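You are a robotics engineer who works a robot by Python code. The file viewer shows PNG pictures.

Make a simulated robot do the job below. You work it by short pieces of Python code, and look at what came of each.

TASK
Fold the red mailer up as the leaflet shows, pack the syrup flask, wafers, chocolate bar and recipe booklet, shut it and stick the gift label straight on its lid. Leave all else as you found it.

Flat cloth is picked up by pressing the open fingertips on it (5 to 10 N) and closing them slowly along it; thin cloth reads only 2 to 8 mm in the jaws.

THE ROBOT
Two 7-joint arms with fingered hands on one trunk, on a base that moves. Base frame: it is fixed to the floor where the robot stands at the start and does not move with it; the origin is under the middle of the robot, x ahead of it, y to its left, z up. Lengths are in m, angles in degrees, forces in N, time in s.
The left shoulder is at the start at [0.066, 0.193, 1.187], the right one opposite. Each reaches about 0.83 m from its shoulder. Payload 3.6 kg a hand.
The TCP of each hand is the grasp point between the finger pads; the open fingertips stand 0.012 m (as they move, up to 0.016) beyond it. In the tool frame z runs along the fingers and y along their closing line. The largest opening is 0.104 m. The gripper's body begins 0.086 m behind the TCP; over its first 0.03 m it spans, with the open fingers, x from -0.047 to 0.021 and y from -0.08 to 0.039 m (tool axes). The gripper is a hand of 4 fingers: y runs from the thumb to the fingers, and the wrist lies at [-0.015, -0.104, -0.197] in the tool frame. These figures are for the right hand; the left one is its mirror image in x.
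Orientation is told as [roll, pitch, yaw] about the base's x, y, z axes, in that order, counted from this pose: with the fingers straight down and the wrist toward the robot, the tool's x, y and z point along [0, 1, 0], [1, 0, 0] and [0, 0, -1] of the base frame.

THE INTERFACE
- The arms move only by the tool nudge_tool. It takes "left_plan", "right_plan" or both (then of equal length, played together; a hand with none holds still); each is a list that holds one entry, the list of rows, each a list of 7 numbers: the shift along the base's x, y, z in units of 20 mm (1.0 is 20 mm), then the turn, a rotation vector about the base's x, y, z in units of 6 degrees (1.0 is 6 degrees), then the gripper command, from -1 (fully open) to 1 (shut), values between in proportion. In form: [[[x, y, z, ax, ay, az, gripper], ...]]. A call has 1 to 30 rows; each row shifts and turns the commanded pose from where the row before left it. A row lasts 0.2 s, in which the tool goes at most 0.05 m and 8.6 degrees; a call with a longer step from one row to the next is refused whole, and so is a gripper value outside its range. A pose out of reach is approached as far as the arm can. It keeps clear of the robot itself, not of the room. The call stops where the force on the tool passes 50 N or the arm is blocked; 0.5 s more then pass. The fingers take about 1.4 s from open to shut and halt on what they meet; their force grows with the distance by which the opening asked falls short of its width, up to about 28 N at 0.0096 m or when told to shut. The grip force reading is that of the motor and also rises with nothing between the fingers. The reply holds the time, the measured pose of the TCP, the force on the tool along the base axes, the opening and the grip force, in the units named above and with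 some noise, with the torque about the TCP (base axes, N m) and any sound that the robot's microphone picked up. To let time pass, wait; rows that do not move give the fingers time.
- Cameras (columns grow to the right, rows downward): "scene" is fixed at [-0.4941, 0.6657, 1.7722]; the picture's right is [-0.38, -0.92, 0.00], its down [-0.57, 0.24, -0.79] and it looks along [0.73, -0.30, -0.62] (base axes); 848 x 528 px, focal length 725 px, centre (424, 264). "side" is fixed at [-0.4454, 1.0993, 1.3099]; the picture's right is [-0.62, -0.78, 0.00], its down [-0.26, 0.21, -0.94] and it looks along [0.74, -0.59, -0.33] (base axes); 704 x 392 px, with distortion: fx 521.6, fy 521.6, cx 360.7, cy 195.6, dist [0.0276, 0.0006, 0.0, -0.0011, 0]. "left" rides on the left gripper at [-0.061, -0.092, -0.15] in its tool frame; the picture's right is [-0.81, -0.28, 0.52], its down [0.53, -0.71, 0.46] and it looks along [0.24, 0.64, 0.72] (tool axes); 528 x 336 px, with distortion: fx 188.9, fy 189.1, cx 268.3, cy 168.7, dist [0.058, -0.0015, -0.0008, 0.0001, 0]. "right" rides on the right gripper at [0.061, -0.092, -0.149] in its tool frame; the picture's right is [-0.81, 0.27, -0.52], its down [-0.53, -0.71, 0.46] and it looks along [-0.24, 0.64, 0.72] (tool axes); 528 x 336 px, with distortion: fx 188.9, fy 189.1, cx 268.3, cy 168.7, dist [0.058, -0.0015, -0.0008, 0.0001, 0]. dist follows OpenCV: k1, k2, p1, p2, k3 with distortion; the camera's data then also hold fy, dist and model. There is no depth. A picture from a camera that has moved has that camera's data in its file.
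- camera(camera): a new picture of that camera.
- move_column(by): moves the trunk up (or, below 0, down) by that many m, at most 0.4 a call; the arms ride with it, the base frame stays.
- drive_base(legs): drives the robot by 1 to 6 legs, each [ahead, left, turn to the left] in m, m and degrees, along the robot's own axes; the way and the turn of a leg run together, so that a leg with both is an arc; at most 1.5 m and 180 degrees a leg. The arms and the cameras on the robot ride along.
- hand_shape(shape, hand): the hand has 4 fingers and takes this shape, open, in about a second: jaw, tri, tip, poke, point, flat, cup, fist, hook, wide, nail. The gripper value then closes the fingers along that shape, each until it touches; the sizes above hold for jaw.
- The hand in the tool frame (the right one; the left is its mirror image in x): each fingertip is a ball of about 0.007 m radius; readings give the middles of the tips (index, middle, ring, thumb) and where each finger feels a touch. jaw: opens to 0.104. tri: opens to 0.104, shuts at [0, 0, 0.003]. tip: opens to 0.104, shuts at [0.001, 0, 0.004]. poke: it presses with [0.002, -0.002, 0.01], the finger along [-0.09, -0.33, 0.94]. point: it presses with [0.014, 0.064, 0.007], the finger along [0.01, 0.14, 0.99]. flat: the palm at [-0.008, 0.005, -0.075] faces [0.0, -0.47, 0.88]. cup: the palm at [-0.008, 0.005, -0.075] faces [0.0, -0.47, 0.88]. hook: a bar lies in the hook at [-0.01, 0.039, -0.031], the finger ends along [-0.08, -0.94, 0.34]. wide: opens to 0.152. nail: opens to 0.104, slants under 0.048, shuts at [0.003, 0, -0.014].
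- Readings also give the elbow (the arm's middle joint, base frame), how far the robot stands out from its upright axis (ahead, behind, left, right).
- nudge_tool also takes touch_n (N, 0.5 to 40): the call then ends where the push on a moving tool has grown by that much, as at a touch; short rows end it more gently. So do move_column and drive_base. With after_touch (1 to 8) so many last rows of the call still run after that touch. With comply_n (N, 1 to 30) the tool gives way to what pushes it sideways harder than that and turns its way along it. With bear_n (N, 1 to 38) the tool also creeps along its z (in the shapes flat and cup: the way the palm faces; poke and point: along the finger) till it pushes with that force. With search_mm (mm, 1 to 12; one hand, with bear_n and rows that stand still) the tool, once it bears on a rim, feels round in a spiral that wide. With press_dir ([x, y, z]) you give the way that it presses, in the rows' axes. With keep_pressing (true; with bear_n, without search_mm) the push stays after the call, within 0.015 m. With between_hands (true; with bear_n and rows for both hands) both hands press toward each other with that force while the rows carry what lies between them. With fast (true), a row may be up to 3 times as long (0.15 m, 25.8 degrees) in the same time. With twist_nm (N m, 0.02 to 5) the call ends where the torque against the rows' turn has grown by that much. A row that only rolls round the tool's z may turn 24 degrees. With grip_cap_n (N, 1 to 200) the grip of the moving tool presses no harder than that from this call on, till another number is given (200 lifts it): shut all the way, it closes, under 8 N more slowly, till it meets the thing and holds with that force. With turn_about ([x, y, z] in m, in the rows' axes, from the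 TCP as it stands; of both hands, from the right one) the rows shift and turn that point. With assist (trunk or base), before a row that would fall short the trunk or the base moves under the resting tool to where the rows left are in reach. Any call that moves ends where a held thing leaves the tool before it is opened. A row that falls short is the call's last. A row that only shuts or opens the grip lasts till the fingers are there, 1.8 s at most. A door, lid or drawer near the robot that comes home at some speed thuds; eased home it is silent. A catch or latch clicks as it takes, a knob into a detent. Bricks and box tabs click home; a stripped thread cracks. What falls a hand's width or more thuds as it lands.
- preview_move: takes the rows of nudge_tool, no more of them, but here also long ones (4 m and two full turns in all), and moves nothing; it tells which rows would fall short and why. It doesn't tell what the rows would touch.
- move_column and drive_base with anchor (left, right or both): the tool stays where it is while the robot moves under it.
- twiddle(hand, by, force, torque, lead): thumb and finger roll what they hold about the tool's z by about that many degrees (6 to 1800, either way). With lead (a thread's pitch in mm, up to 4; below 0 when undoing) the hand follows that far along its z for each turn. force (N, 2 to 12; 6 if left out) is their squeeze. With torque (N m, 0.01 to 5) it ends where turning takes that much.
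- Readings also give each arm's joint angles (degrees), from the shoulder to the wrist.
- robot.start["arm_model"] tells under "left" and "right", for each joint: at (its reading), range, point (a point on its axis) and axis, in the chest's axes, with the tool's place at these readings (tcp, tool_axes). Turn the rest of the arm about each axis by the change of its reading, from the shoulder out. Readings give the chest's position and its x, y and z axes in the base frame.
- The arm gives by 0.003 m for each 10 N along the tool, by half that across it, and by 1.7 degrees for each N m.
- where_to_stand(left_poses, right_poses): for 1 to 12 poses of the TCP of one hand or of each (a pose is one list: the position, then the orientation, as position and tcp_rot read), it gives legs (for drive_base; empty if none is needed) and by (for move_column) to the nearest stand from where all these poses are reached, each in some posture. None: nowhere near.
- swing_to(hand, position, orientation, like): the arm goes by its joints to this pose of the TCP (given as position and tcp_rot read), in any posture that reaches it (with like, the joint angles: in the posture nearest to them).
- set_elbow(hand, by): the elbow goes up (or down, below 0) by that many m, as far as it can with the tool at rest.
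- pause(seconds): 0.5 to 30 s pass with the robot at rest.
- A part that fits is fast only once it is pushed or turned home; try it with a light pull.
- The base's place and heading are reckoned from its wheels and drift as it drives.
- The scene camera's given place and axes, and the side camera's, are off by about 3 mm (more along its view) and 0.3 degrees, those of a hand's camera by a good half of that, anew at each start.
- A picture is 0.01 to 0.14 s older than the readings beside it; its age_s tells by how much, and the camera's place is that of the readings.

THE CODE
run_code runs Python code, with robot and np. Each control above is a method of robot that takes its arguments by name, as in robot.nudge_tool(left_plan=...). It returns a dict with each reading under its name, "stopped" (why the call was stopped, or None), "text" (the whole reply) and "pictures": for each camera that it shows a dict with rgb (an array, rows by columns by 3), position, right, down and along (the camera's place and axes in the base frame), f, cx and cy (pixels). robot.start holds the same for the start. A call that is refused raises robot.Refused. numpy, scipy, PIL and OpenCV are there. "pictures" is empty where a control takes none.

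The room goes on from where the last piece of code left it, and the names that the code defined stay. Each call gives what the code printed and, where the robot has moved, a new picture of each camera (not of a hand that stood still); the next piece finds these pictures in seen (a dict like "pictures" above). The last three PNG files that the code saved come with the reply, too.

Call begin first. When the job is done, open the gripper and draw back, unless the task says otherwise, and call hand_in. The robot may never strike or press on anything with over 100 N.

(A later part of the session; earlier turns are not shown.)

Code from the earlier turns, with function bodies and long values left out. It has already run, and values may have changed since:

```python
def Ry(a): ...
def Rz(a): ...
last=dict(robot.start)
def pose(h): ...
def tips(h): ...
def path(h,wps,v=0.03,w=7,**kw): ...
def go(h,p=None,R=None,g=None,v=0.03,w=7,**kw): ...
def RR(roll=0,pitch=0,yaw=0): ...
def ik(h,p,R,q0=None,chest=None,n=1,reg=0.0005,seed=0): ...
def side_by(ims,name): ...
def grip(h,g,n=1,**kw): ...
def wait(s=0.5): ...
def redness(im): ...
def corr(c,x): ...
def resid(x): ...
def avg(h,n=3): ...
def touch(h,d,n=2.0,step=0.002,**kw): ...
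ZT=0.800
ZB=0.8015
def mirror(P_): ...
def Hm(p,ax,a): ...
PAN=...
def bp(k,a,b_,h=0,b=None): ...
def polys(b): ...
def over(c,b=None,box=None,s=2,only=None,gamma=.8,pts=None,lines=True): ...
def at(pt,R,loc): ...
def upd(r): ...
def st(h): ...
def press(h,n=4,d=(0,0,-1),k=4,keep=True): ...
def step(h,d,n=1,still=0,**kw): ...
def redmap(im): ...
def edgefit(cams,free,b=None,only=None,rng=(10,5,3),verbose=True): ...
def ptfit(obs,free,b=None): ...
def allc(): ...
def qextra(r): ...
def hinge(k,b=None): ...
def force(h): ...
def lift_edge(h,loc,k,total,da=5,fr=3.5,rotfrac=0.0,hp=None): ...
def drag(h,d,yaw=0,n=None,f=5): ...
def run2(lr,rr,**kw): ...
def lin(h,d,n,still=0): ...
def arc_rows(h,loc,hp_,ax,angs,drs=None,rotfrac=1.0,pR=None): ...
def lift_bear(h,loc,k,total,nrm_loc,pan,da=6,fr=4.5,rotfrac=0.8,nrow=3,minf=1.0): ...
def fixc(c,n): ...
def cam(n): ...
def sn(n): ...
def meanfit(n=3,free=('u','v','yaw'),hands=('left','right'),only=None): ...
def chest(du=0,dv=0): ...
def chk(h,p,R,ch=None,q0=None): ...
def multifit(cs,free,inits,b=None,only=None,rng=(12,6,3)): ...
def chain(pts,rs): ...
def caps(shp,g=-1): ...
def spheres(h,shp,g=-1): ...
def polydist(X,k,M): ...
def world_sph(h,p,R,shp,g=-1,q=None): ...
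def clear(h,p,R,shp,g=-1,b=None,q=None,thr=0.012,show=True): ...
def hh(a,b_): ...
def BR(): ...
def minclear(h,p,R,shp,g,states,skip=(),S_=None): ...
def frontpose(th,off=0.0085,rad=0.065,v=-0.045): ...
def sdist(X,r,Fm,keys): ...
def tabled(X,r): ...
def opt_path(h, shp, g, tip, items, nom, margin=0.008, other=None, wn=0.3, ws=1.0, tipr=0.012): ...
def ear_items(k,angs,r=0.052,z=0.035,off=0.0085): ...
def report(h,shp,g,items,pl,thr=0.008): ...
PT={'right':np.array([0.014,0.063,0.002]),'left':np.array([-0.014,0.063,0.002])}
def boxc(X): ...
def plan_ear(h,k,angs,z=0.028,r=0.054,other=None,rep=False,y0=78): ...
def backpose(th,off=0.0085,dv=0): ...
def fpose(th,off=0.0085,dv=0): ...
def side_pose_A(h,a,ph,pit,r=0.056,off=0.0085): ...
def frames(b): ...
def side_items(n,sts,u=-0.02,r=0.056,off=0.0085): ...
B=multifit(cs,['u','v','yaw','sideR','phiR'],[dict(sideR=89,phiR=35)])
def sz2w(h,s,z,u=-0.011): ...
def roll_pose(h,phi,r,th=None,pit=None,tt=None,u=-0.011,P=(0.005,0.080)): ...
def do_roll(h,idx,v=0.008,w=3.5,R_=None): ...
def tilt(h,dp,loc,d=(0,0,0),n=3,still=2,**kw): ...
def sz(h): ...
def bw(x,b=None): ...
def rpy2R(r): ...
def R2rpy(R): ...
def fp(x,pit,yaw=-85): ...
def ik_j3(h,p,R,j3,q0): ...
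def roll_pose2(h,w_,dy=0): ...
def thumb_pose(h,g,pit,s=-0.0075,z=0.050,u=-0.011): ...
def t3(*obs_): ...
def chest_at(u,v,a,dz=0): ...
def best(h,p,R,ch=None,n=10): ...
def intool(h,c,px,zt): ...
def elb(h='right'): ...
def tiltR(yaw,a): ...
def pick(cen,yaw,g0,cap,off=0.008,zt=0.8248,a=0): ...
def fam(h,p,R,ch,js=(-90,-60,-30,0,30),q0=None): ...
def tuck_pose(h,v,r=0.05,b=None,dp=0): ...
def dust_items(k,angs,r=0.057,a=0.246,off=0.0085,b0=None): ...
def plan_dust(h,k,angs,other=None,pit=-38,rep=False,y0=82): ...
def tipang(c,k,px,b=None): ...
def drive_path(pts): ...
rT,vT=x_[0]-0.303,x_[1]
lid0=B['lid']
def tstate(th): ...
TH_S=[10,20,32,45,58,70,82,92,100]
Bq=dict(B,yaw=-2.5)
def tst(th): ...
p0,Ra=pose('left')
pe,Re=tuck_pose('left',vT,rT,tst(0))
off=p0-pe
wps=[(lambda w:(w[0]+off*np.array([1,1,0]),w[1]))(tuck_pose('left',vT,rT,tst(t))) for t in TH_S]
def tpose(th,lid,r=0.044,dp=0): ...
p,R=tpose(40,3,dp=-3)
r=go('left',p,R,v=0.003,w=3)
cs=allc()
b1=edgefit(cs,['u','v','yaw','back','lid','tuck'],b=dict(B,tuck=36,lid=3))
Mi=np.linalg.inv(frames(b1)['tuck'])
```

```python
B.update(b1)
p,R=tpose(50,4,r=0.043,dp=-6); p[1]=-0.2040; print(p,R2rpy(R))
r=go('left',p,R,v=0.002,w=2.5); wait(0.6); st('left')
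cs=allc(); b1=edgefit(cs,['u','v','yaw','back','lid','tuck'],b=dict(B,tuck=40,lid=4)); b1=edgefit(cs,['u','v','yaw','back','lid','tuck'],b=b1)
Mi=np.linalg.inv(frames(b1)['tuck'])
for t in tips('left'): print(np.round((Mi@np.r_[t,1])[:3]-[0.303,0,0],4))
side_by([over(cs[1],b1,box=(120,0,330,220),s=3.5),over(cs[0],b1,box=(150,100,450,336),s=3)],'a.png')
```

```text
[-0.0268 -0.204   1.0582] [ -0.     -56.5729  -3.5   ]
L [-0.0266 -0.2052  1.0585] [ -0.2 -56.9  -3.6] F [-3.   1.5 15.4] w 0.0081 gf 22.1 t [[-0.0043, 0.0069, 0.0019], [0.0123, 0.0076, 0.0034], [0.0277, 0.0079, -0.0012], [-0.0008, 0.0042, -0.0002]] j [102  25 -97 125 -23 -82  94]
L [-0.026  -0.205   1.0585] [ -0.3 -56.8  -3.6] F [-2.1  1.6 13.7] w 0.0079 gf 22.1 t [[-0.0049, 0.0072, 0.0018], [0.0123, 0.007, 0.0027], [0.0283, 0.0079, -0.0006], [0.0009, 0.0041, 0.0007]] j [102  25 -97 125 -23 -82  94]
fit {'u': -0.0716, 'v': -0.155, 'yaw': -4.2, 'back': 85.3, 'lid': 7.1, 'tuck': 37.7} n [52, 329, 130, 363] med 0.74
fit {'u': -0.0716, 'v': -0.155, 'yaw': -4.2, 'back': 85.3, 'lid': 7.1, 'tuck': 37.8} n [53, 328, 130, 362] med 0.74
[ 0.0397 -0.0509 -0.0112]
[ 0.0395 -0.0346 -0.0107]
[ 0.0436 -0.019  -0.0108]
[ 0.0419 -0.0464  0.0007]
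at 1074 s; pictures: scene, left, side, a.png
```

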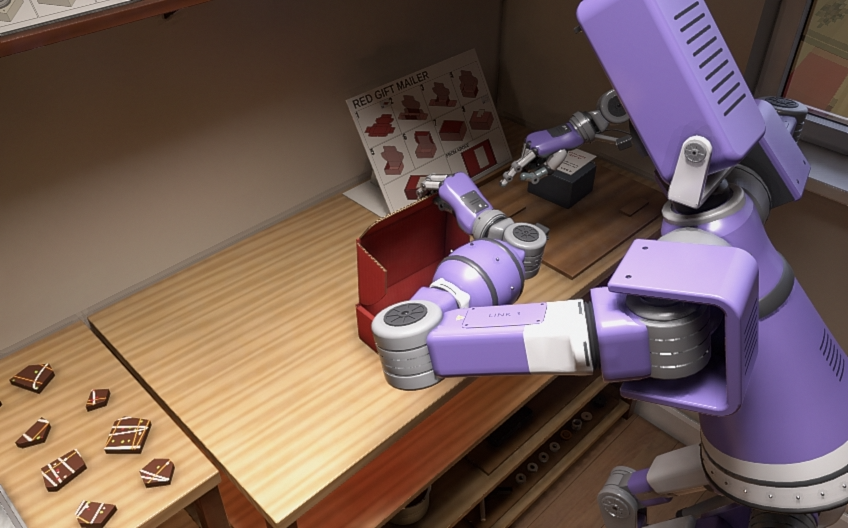

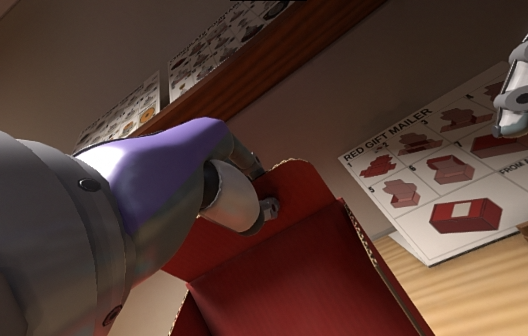

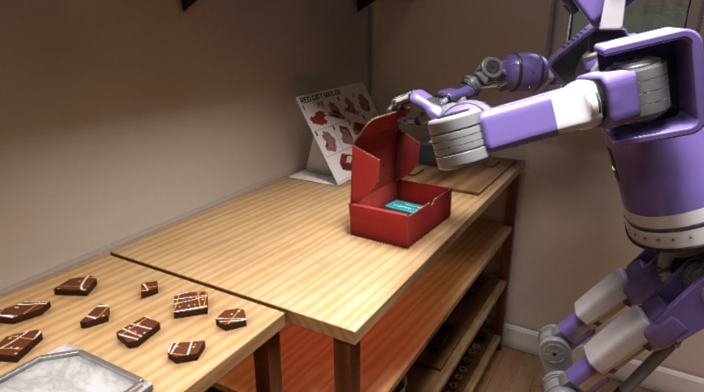

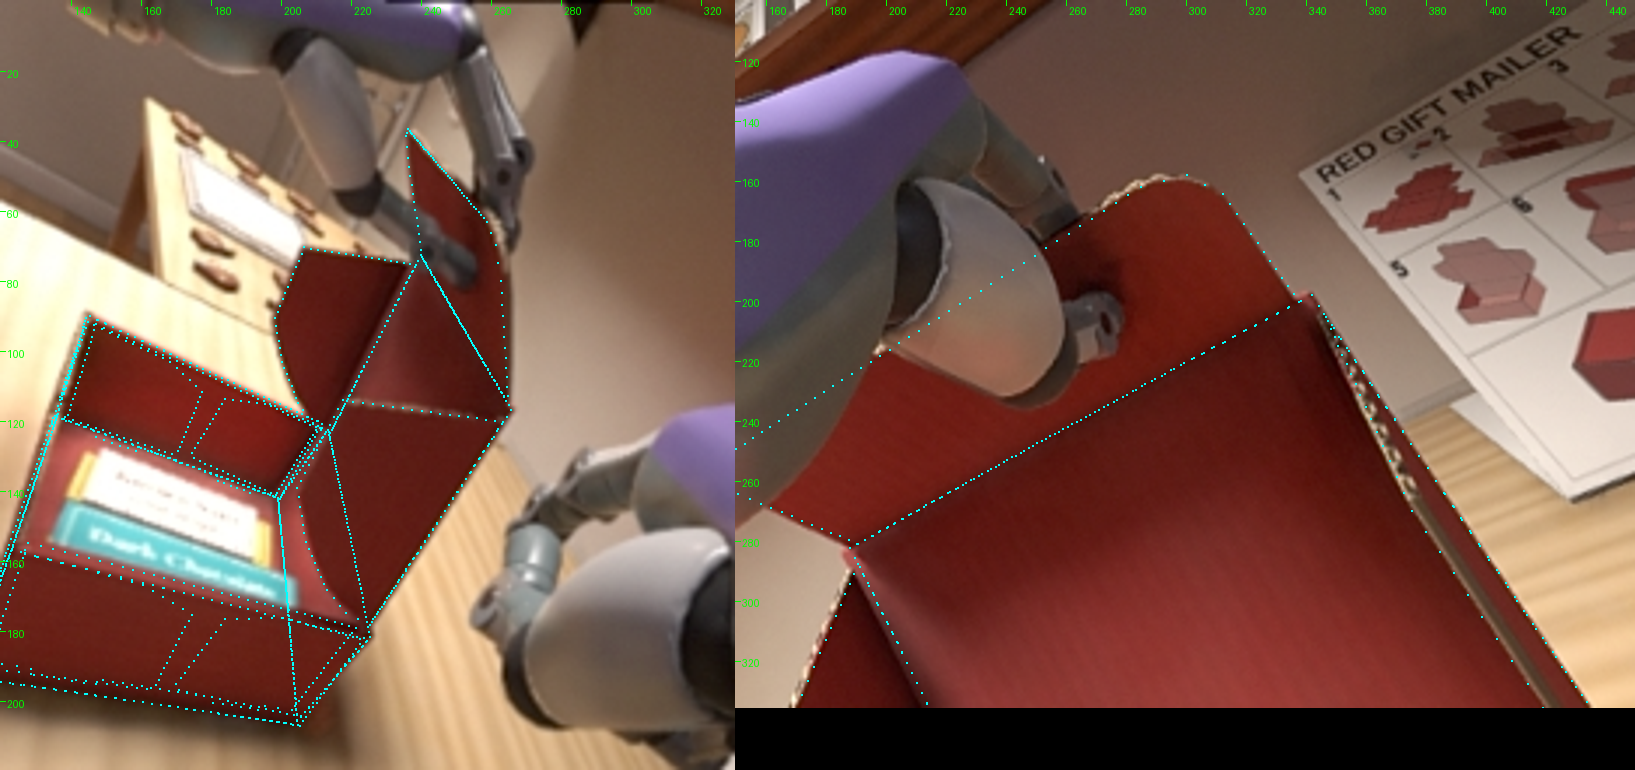

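```python
B.update(b1)
print([l for l in last['text'].split('\n') if 'left_torque' in l or 'left_wrist' in l])
for k in ['lid','tuck','dustL','dustR','front','back']: print(k,PAN[k][0],PAN[k][1],PAN[k][2],np.round(np.array(PAN[k][3]),4).tolist())
def dense(k,b,n=0.002):
    Pn=np.array(PAN[k][3]); out=[]
    for a,c in zip(Pn,np.roll(Pn,-1,0)):
        m=max(2,int(np.linalg.norm(a-c)/n)); out+=list(np.linspace(a,c,m))
    out=np.array(out); return (frames(b)[k]@np.c_[out,np.zeros(len(out)),np.ones(len(out))].T).T[:,:3]
for th in [70,80,90,95,100,105,110]:
    b=dict(B,tuck=th); X=dense('tuck',b); Xl=(np.linalg.inv(frames(b)['tuck'])@np.c_[X,np.ones(len(X))].T).T; X=X[Xl[:,0]>0.32]
    print(th,[round(float(polydist(X,k,frames(b)[k]).min()),4) for k in ['dustL','dustR']])
```

```text
['left_wrist_force: [-1.8, 0.6, 13.4]', 'left_torque: [0.08, -0.03, -0.1]']
lid back (0.154, 0) (0, -1, 0) [[0.154, -0.1065], [0.303, -0.1065], [0.303, 0.1065], [0.154, 0.1065]]
tuck lid (0.303, 0) (0, -1, 0) [[0.303, -0.102], [0.358, -0.102], [0.37, -0.097], [0.375, -0.085], [0.375, 0.085], [0.37, 0.097], [0.358, 0.102], [0.303, 0.102]]
dustL lid (0, 0.1065) (1, 0, 0) [[0.156, 0.1065], [0.159, 0.122], [0.17, 0.138], [0.195, 0.16], [0.222, 0.175], [0.271, 0.175], [0.296, 0.1065]]
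dustR lid (0, -0.1065) (-1, 0, 0) [[0.156, -0.1065], [0.159, -0.122], [0.17, -0.138], [0.195, -0.16], [0.222, -0.175], [0.271, -0.175], [0.296, -0.1065]]
front base (-0.0762, 0) (0, 1, 0) [[-0.0762, -0.1145], [-0.154, -0.1145], [-0.154, -0.011], [-0.143, 0.0], [-0.154, 0.011], [-0.154, 0.1145], [-0.0762, 0.1145]]
back base (0.0762, 0) (0, -1, 0) [[0.0762, -0.1145], [0.154, -0.1145], [0.154, 0.1145], [0.0762, 0.1145]]
70 [0.0191, 0.0192]
80 [0.0164, 0.0165]
90 [0.0134, 0.0135]
95 [0.0119, 0.012]
100 [0.0103, 0.0104]
105 [0.0087, 0.0088]
110 [0.0067, 0.0067]
at 1074 s; pictures: none, as the robot has not moved
```

```python
w=[]
for th,dp in [(55,-12),(68,-9),(78,-4)]:
    p,R=tpose(th,5,r=0.041,dp=dp); p[1]=-0.2048; w.append((p,R)); print(p,R2rpy(R))
r=path('left',w,v=0.003,w=3); wait(0.6)
cs=allc(); b1=edgefit(cs,['u','v','yaw','back','lid','tuck'],b=dict(B,tuck=70,lid=6)); b1=edgefit(cs,['u','v','yaw','back','lid','tuck'],b=b1)
Mi=np.linalg.inv(frames(b1)['tuck'])
for t in tips('left'): print(np.round((Mi@np.r_[t,1])[:3]-[0.303,0,0],4))
side_by([over(cs[1],b1,box=(120,0,330,220),s=3.5),over(cs[0],b1,box=(150,100,450,336),s=3)],'a.png')
```

```text
[-0.0253 -0.2048  1.0542] [  0.     -67.3404  -3.5   ]
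[-0.0304 -0.2048  1.0464] [ -0.     -77.3404  -3.5   ]
[-0.033  -0.2048  1.0398] [  0.     -82.3404  -3.5   ]
L [-0.0334 -0.2054  1.0327] [ -0.3 -81.7  -3.1] F [-0.6  2.6  5.5] w 0.0069 gf 21.7 t [[-0.0052, 0.005, 0.0024], [0.0106, 0.0055, 0.002], [0.0289, 0.0046, -0.0001], [-0.0006, 0.0026, 0.0008]] j [  93   22 -108  110  -63  -88  109]
fit {'u': -0.0726, 'v': -0.1557, 'yaw': -4.0, 'back': 86.2, 'lid': 1.6, 'tuck': 84.1} n [60, 334, 177, 357] med 0.76
fit {'u': -0.0726, 'v': -0.1557, 'yaw': -3.9, 'back': 86.2, 'lid': 1.6, 'tuck': 84.1} n [61, 334, 177, 358] med 0.77
[ 0.0425 -0.0517 -0.0078]
[ 0.0418 -0.0353 -0.007 ]
[ 0.0451 -0.0185 -0.0081]
[ 0.0439 -0.0468  0.0044]
at 1078 s; pictures: scene, left, side, a.png
```

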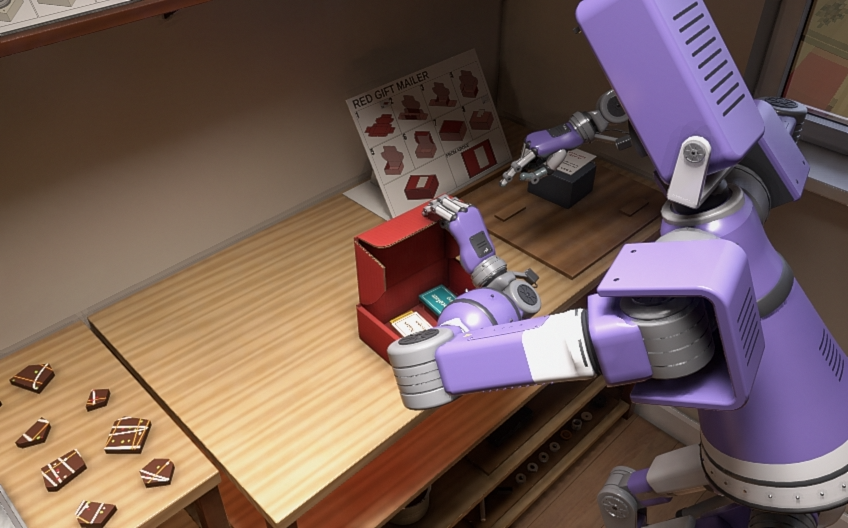

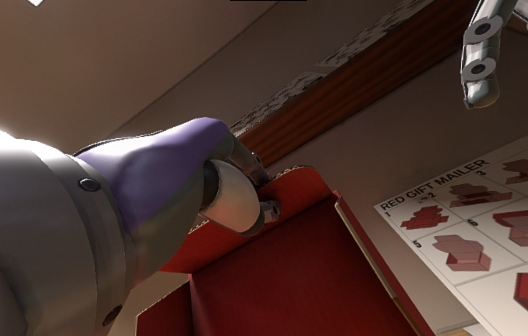

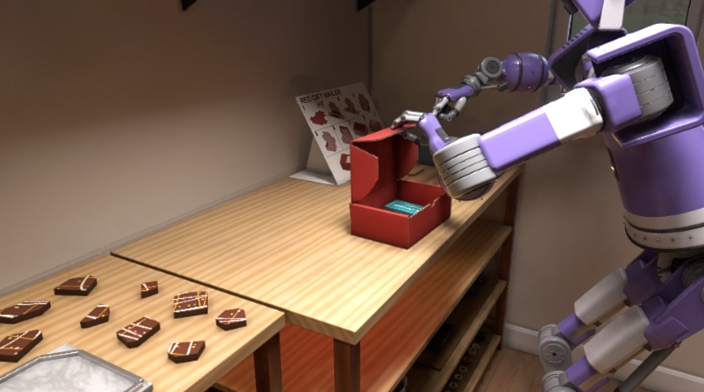

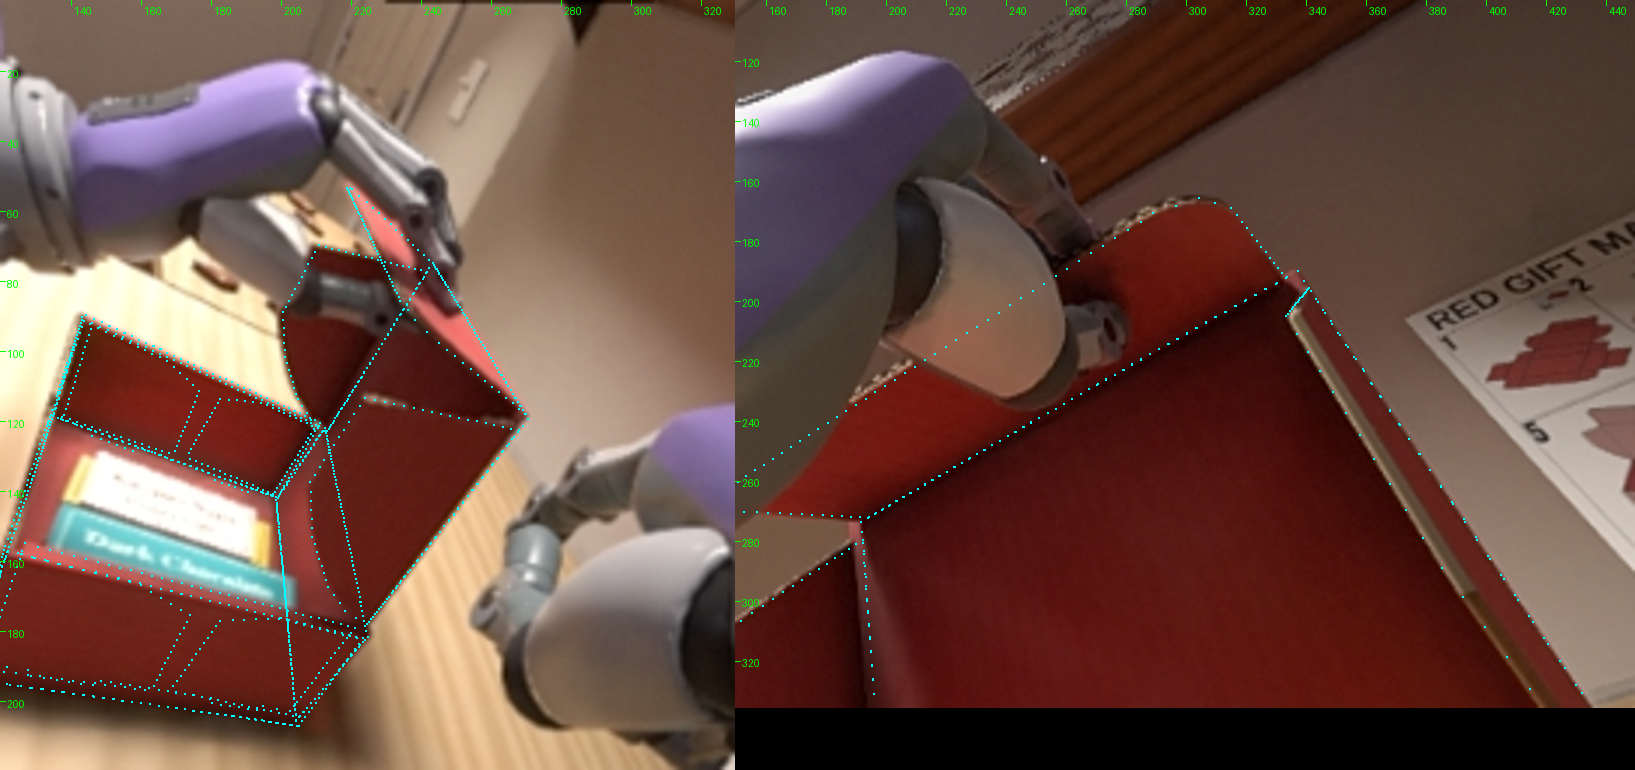

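```python
B.update(b1)
p0,Ra=pose('left')
pa,_=tpose(84.1,1.6,r=0.043); pb,Rb=tpose(100,0.5,r=0.043); 
pn=p0+(pb-pa); Rn=Rz(-3.3)@RR(0,-84,0); print(pn)
o=clear('left',pn,Rn,'jaw',1,b=dict(B,tuck=100,lid=0.5),thr=0.04)
if o['front'][0]>0.012:
    r=go('left',pn,Rn,v=0.002,w=2); wait(0.6); st('left')
cs=allc(); b1=edgefit(cs,['u','v','yaw','back','lid','tuck'],b=dict(B,tuck=99,lid=1)); b1=edgefit(cs,['u','v','yaw','back','lid','tuck'],b=b1)
side_by([over(cs[1],b1,box=(120,0,330,220),s=3.5),over(cs[0],b1,box=(150,100,450,336),s=3)],'a.png')
```

```text
[-0.0317 -0.2054  1.0215]
     tuck:-3@(-6,7,4) lid:32@(-6,7,4)
L [-0.0311 -0.2059  1.0231] [ -1.5 -83.9  -1.7] F [-1.5  2.1  6.4] w 0.0071 gf 21.8 t [[-0.0051, 0.0037, 0.0037], [0.0111, 0.004, 0.0027], [0.0283, 0.004, 0.0014], [-0.0005, 0.0005, -0.0005]] j [  91   21 -109  106  -66  -88  112]
L [-0.0315 -0.2059  1.0229] [ -1.8 -83.7  -1.5] F [-1.3  2.3  6.1] w 0.0066 gf 21.8 t [[-0.0045, 0.0042, 0.0041], [0.0106, 0.0039, 0.0037], [0.0284, 0.0045, 0.0006], [-0.0001, 0.0, -0.0002]] j [  91   21 -109  106  -66  -89  112]
fit {'u': -0.0726, 'v': -0.1551, 'yaw': -3.9, 'back': 86.5, 'lid': -0.3, 'tuck': 99.9} n [72, 332, 200, 334] med 0.79
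fit {'u': -0.0727, 'v': -0.1551, 'yaw': -3.9, 'back': 86.5, 'lid': -0.3, 'tuck': 99.8} n [73, 332, 200, 334] med 0.79
at 1080 s; pictures: scene, left, side, a.png
```

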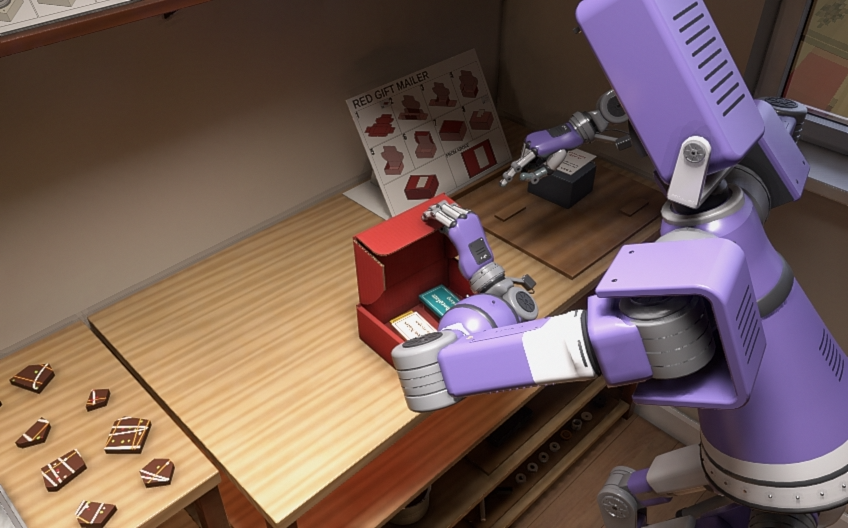

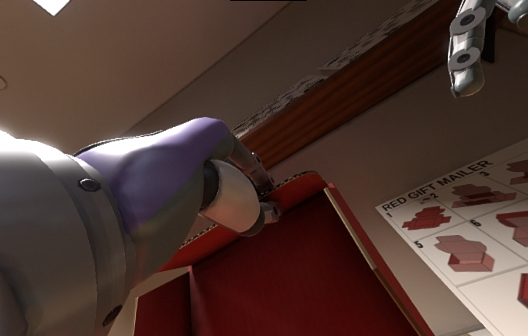

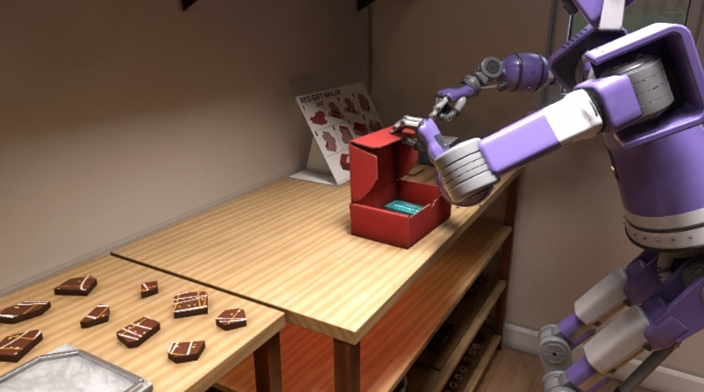

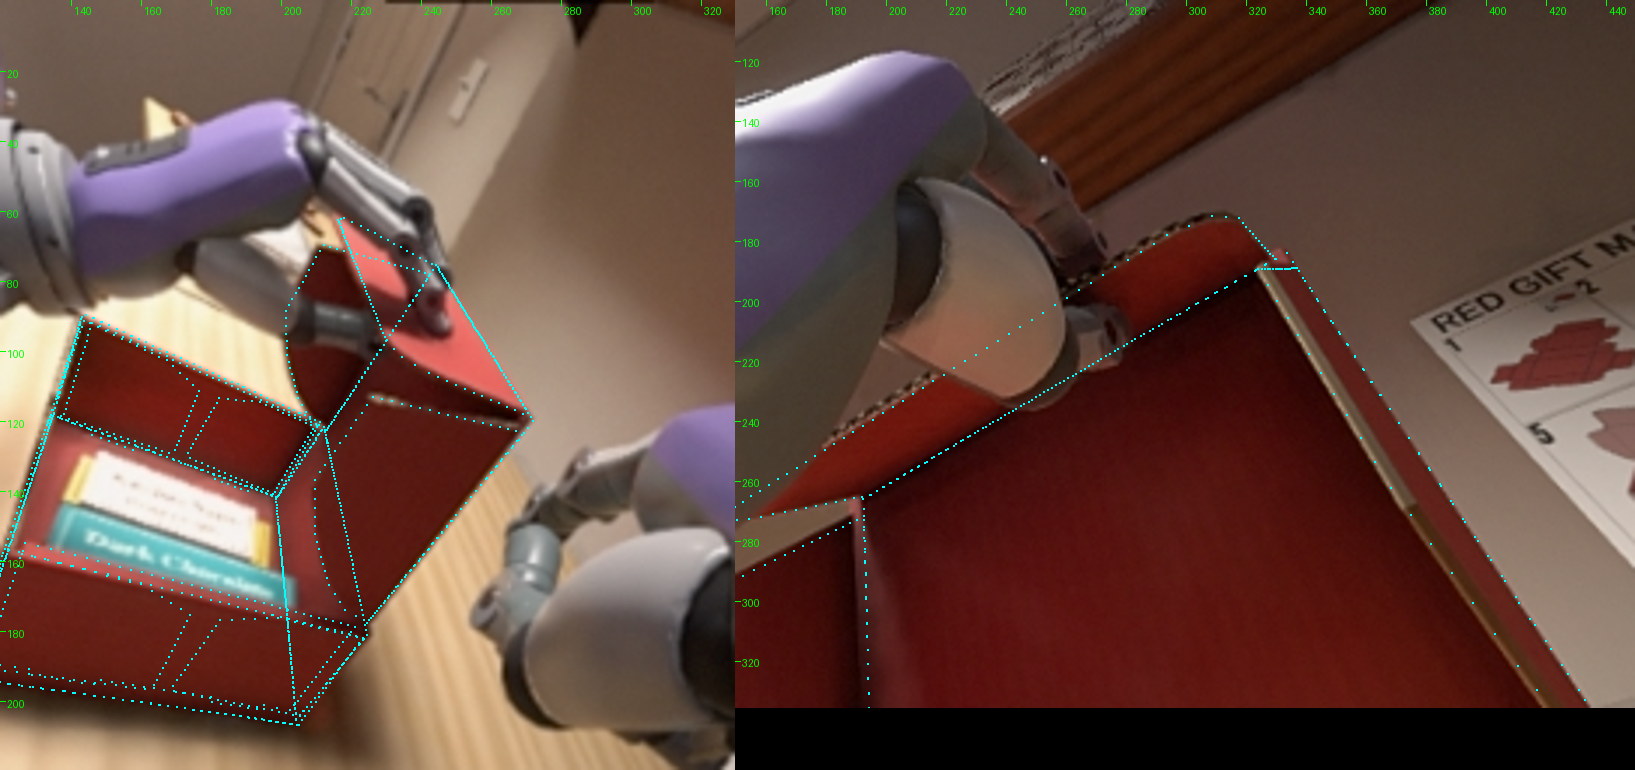

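```python
B.update(b1)
for th,lid,dp in [(85,1,0),(72,2.5,0),(62,4,0)]:
    p,R=tpose(th,lid,r=0.043,dp=dp); p[1]=-0.2055
    r=go('left',p,R,v=0.003,w=3); r=wait(0.6)
    if force('left')[2]<0.6: break
cs=allc(); b1=edgefit(cs,['u','v','yaw','back','lid','tuck'],b=dict(B,tuck=th,lid=lid)); b1=edgefit(cs,['u','v','yaw','back','lid','tuck'],b=b1)
side_by([over(cs[1],b1,box=(120,0,330,220),s=3.5),over(cs[0],b1,box=(150,100,450,336),s=3)],'a.png')
```

```text
L [-0.0293 -0.2063  1.033 ] [  1.  -82.7  -4.3] F [-0.5  0.3  0.7] w 0.0063 gf 21.3 t [[-0.0056, 0.0046, 0.0027], [0.0112, 0.0035, 0.0018], [0.0279, 0.0035, -0.0003], [-0.0002, 0.0013, 0.0011]] j [  93   21 -109  109  -63  -88  110]
L [-0.0297 -0.205   1.0467] [  0.2 -70.7  -3.7] F [-0.9  1.1 -0.2] w 0.005 gf 21.5 t [[-0.006, 0.0032, 0.0034], [0.0108, 0.0034, 0.0026], [0.0282, 0.0021, -0.0001], [0.0005, 0.0004, 0.0023]] j [  96   24 -104  119  -47  -84  102]
L [-0.0336 -0.2054  1.0513] [ -0.4 -62.7  -3.2] F [1.1 0.9 0.2] w 0.0031 gf 22.1 t [[-0.0053, 0.0025, 0.0023], [0.0112, 0.0021, 0.003], [0.0281, 0.0031, -0.0001], [-0.0005, -0.0009, 0.002]] j [  99   25 -101  124  -34  -84   97]
fit {'u': -0.0668, 'v': -0.1542, 'yaw': -5.2, 'back': 86.3, 'lid': 5.2, 'tuck': 60.5} n [71, 305, 170, 378] med 0.73
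fit {'u': -0.0668, 'v': -0.1542, 'yaw': -5.2, 'back': 86.4, 'lid': 5.2, 'tuck': 60.5} n [71, 305, 170, 379] med 0.73
at 1086 s; pictures: scene, left, side, a.png
```

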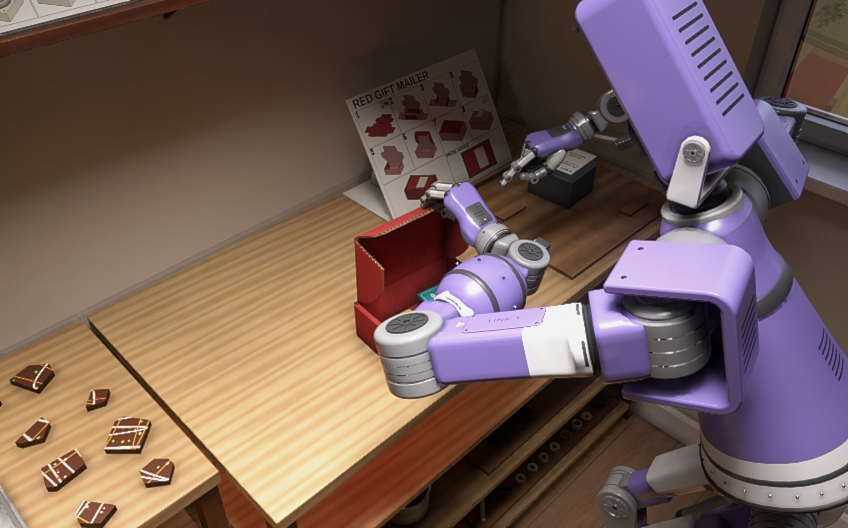

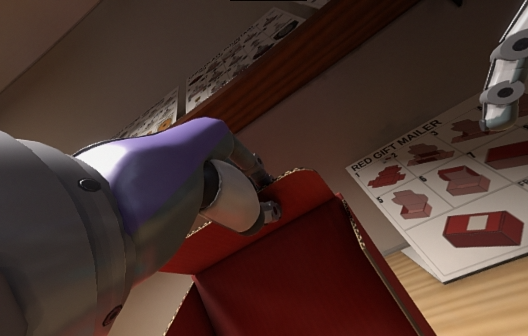

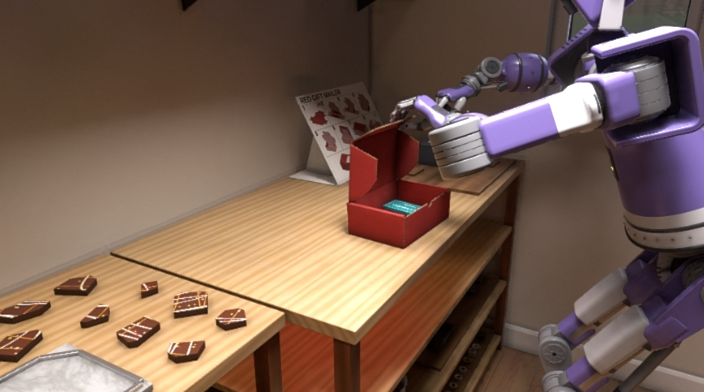

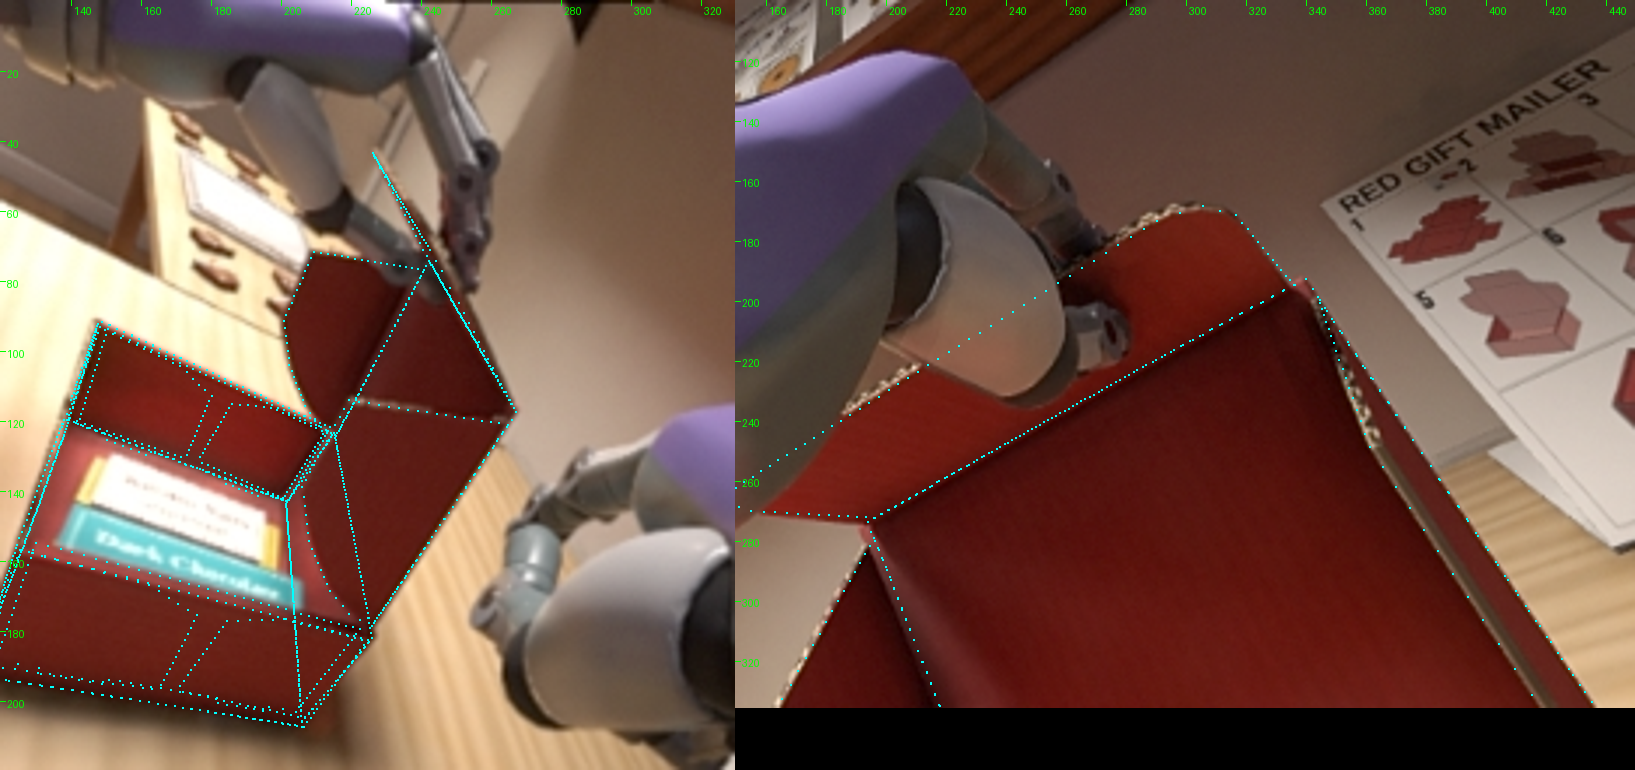

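```python
B.update(b1)
r=grip('left',0.2,n=1); wait(0.6); st('left')
p,R=pose('left'); 
r=go('left',p-R[:,2]*0.06,None,v=0.012); wait(1.0)
cs=allc(); b1=edgefit(cs,['u','v','yaw','back','lid','tuck','dustL','dustR'],b=dict(B)); b1=edgefit(cs,['u','v','yaw','back','lid','tuck','dustL','dustR'],b=b1)
side_by([over(cs[1],b1,box=(120,0,330,220),s=3.5),over(cs[0],b1,box=(150,100,450,336),s=3)],'a.png')
```

```text
L [-0.034  -0.2064  1.0506] [ -0.4 -62.7  -3.3] F [ 0.1  0.4 -0. ] w 0.0413 gf 0.1 t  j [  99   25 -101  124  -34  -84   97]
L [-0.0341 -0.2063  1.0506] [ -0.4 -62.7  -3.3] F [-0.  -0.3 -0.1] w 0.0416 gf 0.0 t  j [  99   25 -101  124  -34  -84   97]
L [-0.0882 -0.2016  1.0786] [ -0.4 -62.7  -3.3] F [-0.3 -0.3 -0.7] w 0.0416 gf 0.0 t  j [ 100   27 -100  137  -33  -92   90]
fit {'u': -0.0668, 'v': -0.1547, 'yaw': -5.1, 'back': 86.5, 'lid': 4.4, 'tuck': 60.3, 'dustL': 95.7, 'dustR': 92.6} n [87, 321, 216, 382] med 0.75
fit {'u': -0.0668, 'v': -0.1547, 'yaw': -5.1, 'back': 86.4, 'lid': 4.5, 'tuck': 60.3, 'dustL': 95.7, 'dustR': 92.7} n [88, 321, 216, 382] med 0.75
at 1091 s; pictures: scene, left, side, a.png
```

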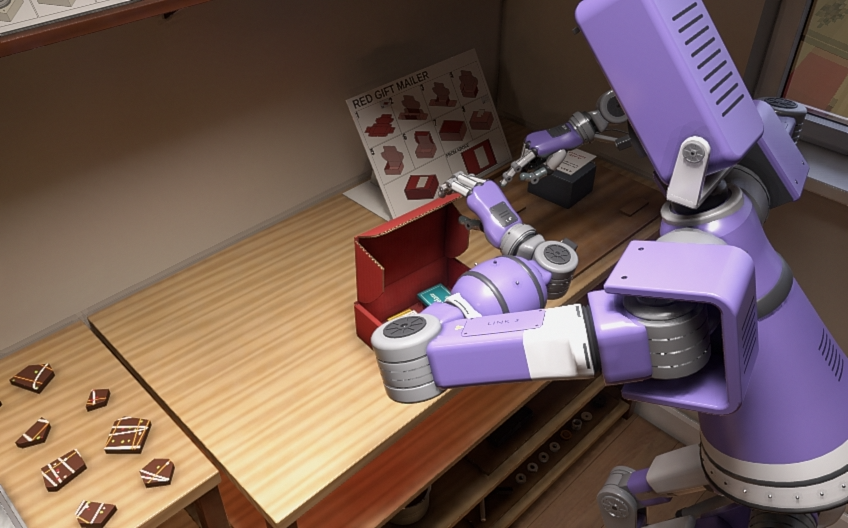

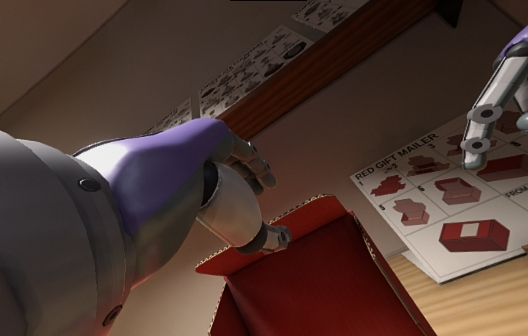

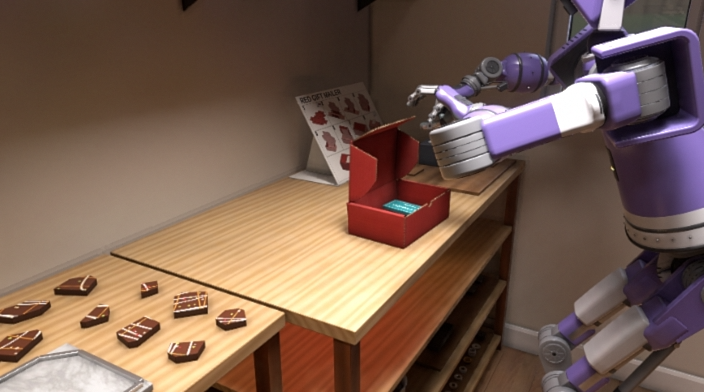

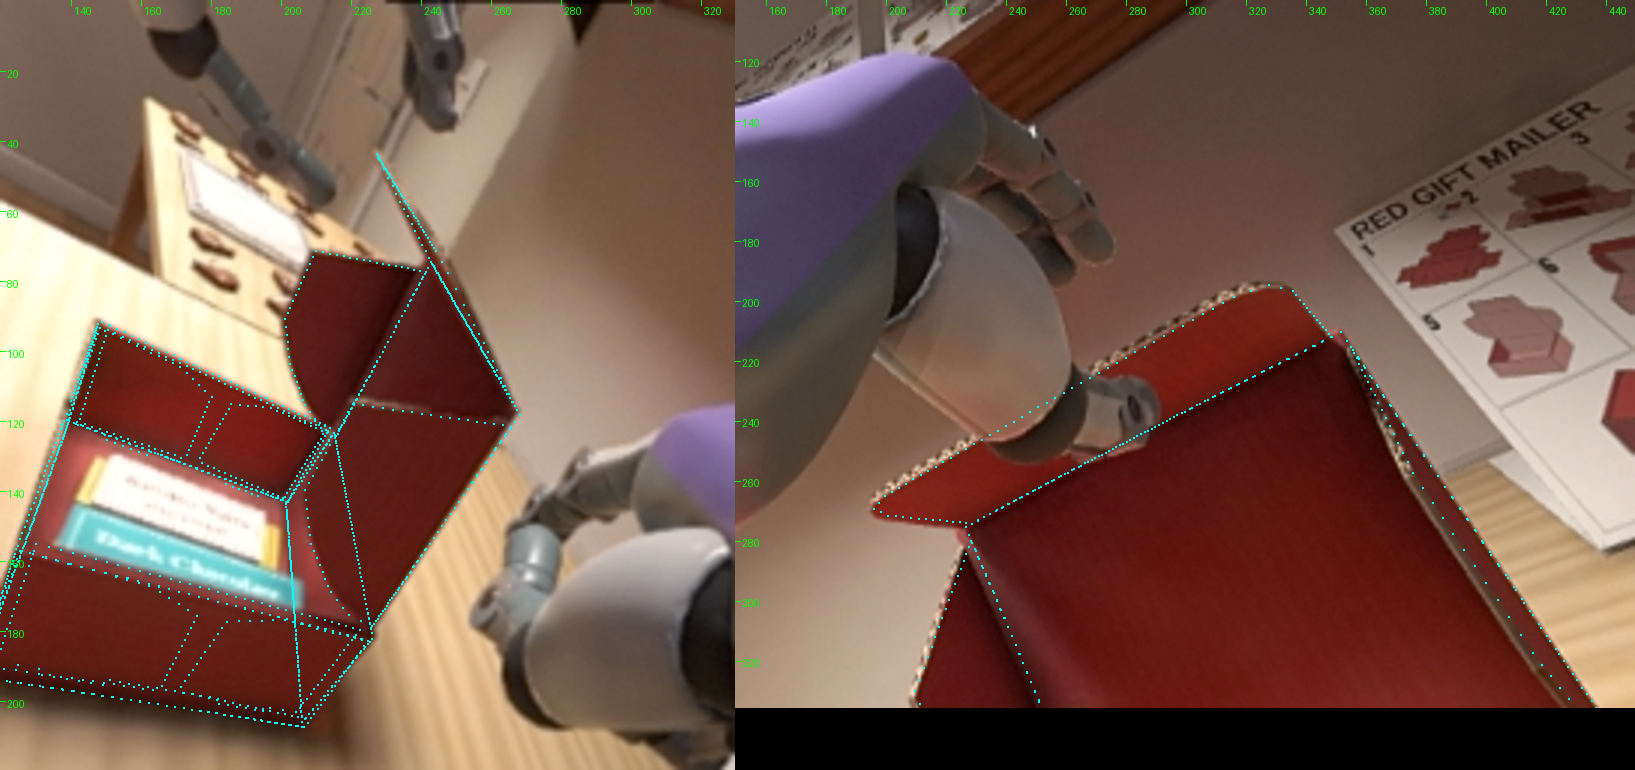

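```python
B.update(b1)
print(PT,ZB,ZT)
print({k:np.round(bp(k,*np.array(PAN[k][3]).mean(0),0,dict(B,u=0,v=0,yaw=0)),4) for k in ['inL','inR','sideL','sideR']})
```

```text
{'right': array([0.014, 0.063, 0.002]), 'left': array([-0.014,  0.063,  0.002])} 0.8015 0.8
{'inL': array([-0.    ,  0.111 ,  0.8166]), 'inR': array([-0.    , -0.111 ,  0.8166]), 'sideL': array([0.    , 0.118 , 0.8408]), 'sideR': array([ 0.    , -0.118 ,  0.8408])}
at 1091 s; pictures: none, as the robot has not moved
```

```python
def bst(beta,th,back=None):
    back=B['back'] if back is None else back
    return dict(B,back=back,lid=180-back-beta,tuck=th)
VL=-0.045
def gfrom(gap): return float(np.clip(1-(gap/2-0.007)/0.026,-1,1))
def fpose(b,s,pitch,g,v=VL,hgap=0.0):
    t=0.007+0.026*(1-g); R=Rz(b['yaw'])@RR(0,pitch,0); c=bp('lid',0.303-s,v,-0.0085-hgap,b)
    return c-R@np.array([0,t,0.0035]),R
def ppose(b,s,r,v=VL):
    c=bp('lid',0.303-s,v,-0.0085,b); t=bp('tuck',0.303+r,v,-0.0085,b); d=Rz(-b['yaw'])@(c-t); gap=np.linalg.norm(d); pitch=-np.degrees(np.arctan2(d[2],d[0]))
    g=gfrom(gap); p,R=fpose(b,s,pitch,g,v); return p,R,g,pitch,gap
for beta,s,pitch in [(89,0.02,5),(89,0.02,0),(89,0.02,-10),(89,0.025,10),(75,0.025,5),(60,0.03,5),(45,0.035,10)]:
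    b=bst(beta,60,88); p,R=fpose(b,s,pitch,-1); print(beta,s,pitch,p.round(3)); clear('left',p,R,'jaw',-1,b=b,thr=0.02)
for beta,th in [(45,60),(45,75),(42,90),(38,104),(30,104),(23,104),(20,104)]:
    b=bst(beta,th,86); p,R,g,pitch,gap=ppose(b,0.035,0.042); print(beta,th,p.round(3),'pitch %.0f gap %.4f g %.2f'%(pitch,gap,g)); clear('left',p,R,'jaw',g,b=b,thr=0.02)
    q=chk('left',p,R)
```

```text
89 0.02 5 [-0.044 -0.202  1.017]
     lid:0@(11,59,4) tuck:0@(-6,57,-14)
89 0.02 0 [-0.045 -0.202  1.012]
     lid:0@(28,57,-14) tuck:0@(28,57,-14)
89 0.02 -10 [-0.045 -0.202  1.002]
     tuck:-4@(-6,57,-19) lid:-4@(11,57,-19)
89 0.025 10 [-0.043 -0.202  1.017]
     lid:0@(-6,59,4) tuck:3@(11,57,-19)
75 0.025 5 [-0.074 -0.199  1.01 ]
     lid:0@(11,59,4) tuck:6@(-6,57,-19)
60 0.03 5 [-0.102 -0.197  0.995]
     lid:0@(-6,59,4) tuck:14@(0,-59,-7)
45 0.035 10 [-0.124 -0.195  0.98 ]
     lid:0@(-6,59,4) tuck:17@(0,-59,3)
45 60 [-0.1   -0.197  0.977] pitch 12 gap 0.0753 g -0.18
     lid:0@(-6,37,4) tuck:0@(0,-37,3)
left [-0.0997 -0.1969  0.9772] [ 0. 12. -5.] err 0.000 [120.  21. -92. 108.  70. -80.  70.] marg 35 elb [-0.27  0.09  1.2 ]
45 75 [-0.099 -0.197  0.972] pitch 4 gap 0.0716 g -0.11
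     lid:0@(11,35,4) tuck:0@(0,-35,3)
left [-0.0991 -0.197   0.9718] [ 0.  4. -5.] err 0.000 [117.  23. -91. 116.  58. -79.  76.] marg 28 elb [-0.28  0.1   1.18]
42 90 [-0.102 -0.197  0.961] pitch -7 gap 0.0667 g -0.01
     lid:0@(-6,33,4) tuck:0@(0,-33,3)
left [-0.1016 -0.1967  0.961 ] [ 0. -7. -5.] err 0.000 [110.  26. -91. 124.  39. -82.  82.] marg 19 elb [-0.29  0.11  1.15]
38 104 [-0.104 -0.197  0.949] pitch -19 gap 0.0611 g 0.10
     lid:0@(-6,30,4) tuck:0@(0,-30,3)
left [-0.1037 -0.1966  0.9493] [  0. -19.  -5.] err 0.000 [ 93.  28. -84. 131.  15. -87.  77.] marg 13 elb [-0.32  0.12  1.07]
30 104 [-0.112 -0.196  0.933] pitch -27 gap 0.0611 g 0.10
     lid:0@(11,30,4) tuck:0@(0,-30,3)
left [-0.1123 -0.1958  0.9326] [  0. -27.  -5.] err 0.000 [ 64.  26. -68. 133.  -8. -83.  58.] marg 10 elb [-0.39  0.09  0.96]
23 104 [-0.118 -0.195  0.917] pitch -34 gap 0.0611 g 0.10
     lid:0@(-6,30,4) tuck:0@(0,-30,3) front:11@(0,-30,3)
left [-0.1179 -0.1953  0.9172] [  0. -34.  -5.] err 0.000 [ 64.  30. -77. 133. -21. -77.  67.] marg 11 elb [-0.41  0.1   0.96]
20 104 [-0.12  -0.195  0.91 ] pitch -37 gap 0.0611 g 0.10
     lid:0@(-6,30,4) tuck:0@(0,-30,3) front:4@(0,-30,3)
left [-0.1197 -0.1951  0.9104] [  0. -37.  -5.] err 0.000 [ 62.  31. -78. 132. -27. -74.  70.] marg 12 elb [-0.42  0.11  0.95]
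at 1091 s; pictures: none, as the robot has not moved
```

```python
LW=[]
for beta,s,pitch in [(89,0.022,7),(60,0.03,5),(45,0.035,10)]:
    b=bst(beta,60,88); p,R=fpose(b,s,pitch,-1); LW.append((b,world_sph('left',p,R,'jaw',-1,ik('left',p,R)[0][1])))
for beta,th in [(45,60),(38,104),(23,104)]:
    b=bst(beta,th,86); p,R,g,pitch,gap=ppose(b,0.035,0.042); LW.append((b,world_sph('left',p,R,'jaw',g,ik('left',p,R)[0][1])))
res=[]
for vb in [-0.07]:
  cb=bp('back',0.0762+0.035,vb,-0.0085,dict(B,back=86))
  for yaw in [60,75,90,105,120]:
    for pitch in [-30,-45,-60]:
      for roll in [-30,-15,0]:
        R=Rz(B['yaw'])@Ry(-roll)@RR(0,pitch,yaw); p=cb-R@PT['right']
        e,q,m,el=ik('right',p,R)[0]
        X,rr,loc=world_sph('right',p,R,'point',-1,q); far=np.linalg.norm(loc-PT['right'],axis=1)>0.015
        dmin=9
        for b,_ in [LW[0],LW[3],LW[5]]:
            for k,M in frames(b).items(): dmin=min(dmin,(polydist(X[far],k,M)-rr[far]-0.0015).min())
        dt=(X[:,2]-rr-ZT).min(); dh=min(hh((X,rr,loc),l)[0] for _,l in LW)
        res.append((vb,yaw,pitch,roll,round(dmin,4),round(dt,3),dh,round(e,3),int(m),el.round(2),q.round(0),round((X[:,0]+rr).max(),3)))
for r_ in res:
    if r_[4]>0.001 and r_[7]<0.002: print(r_)
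```

```text
at 1091 s; pictures: none, as the robot has not moved
```

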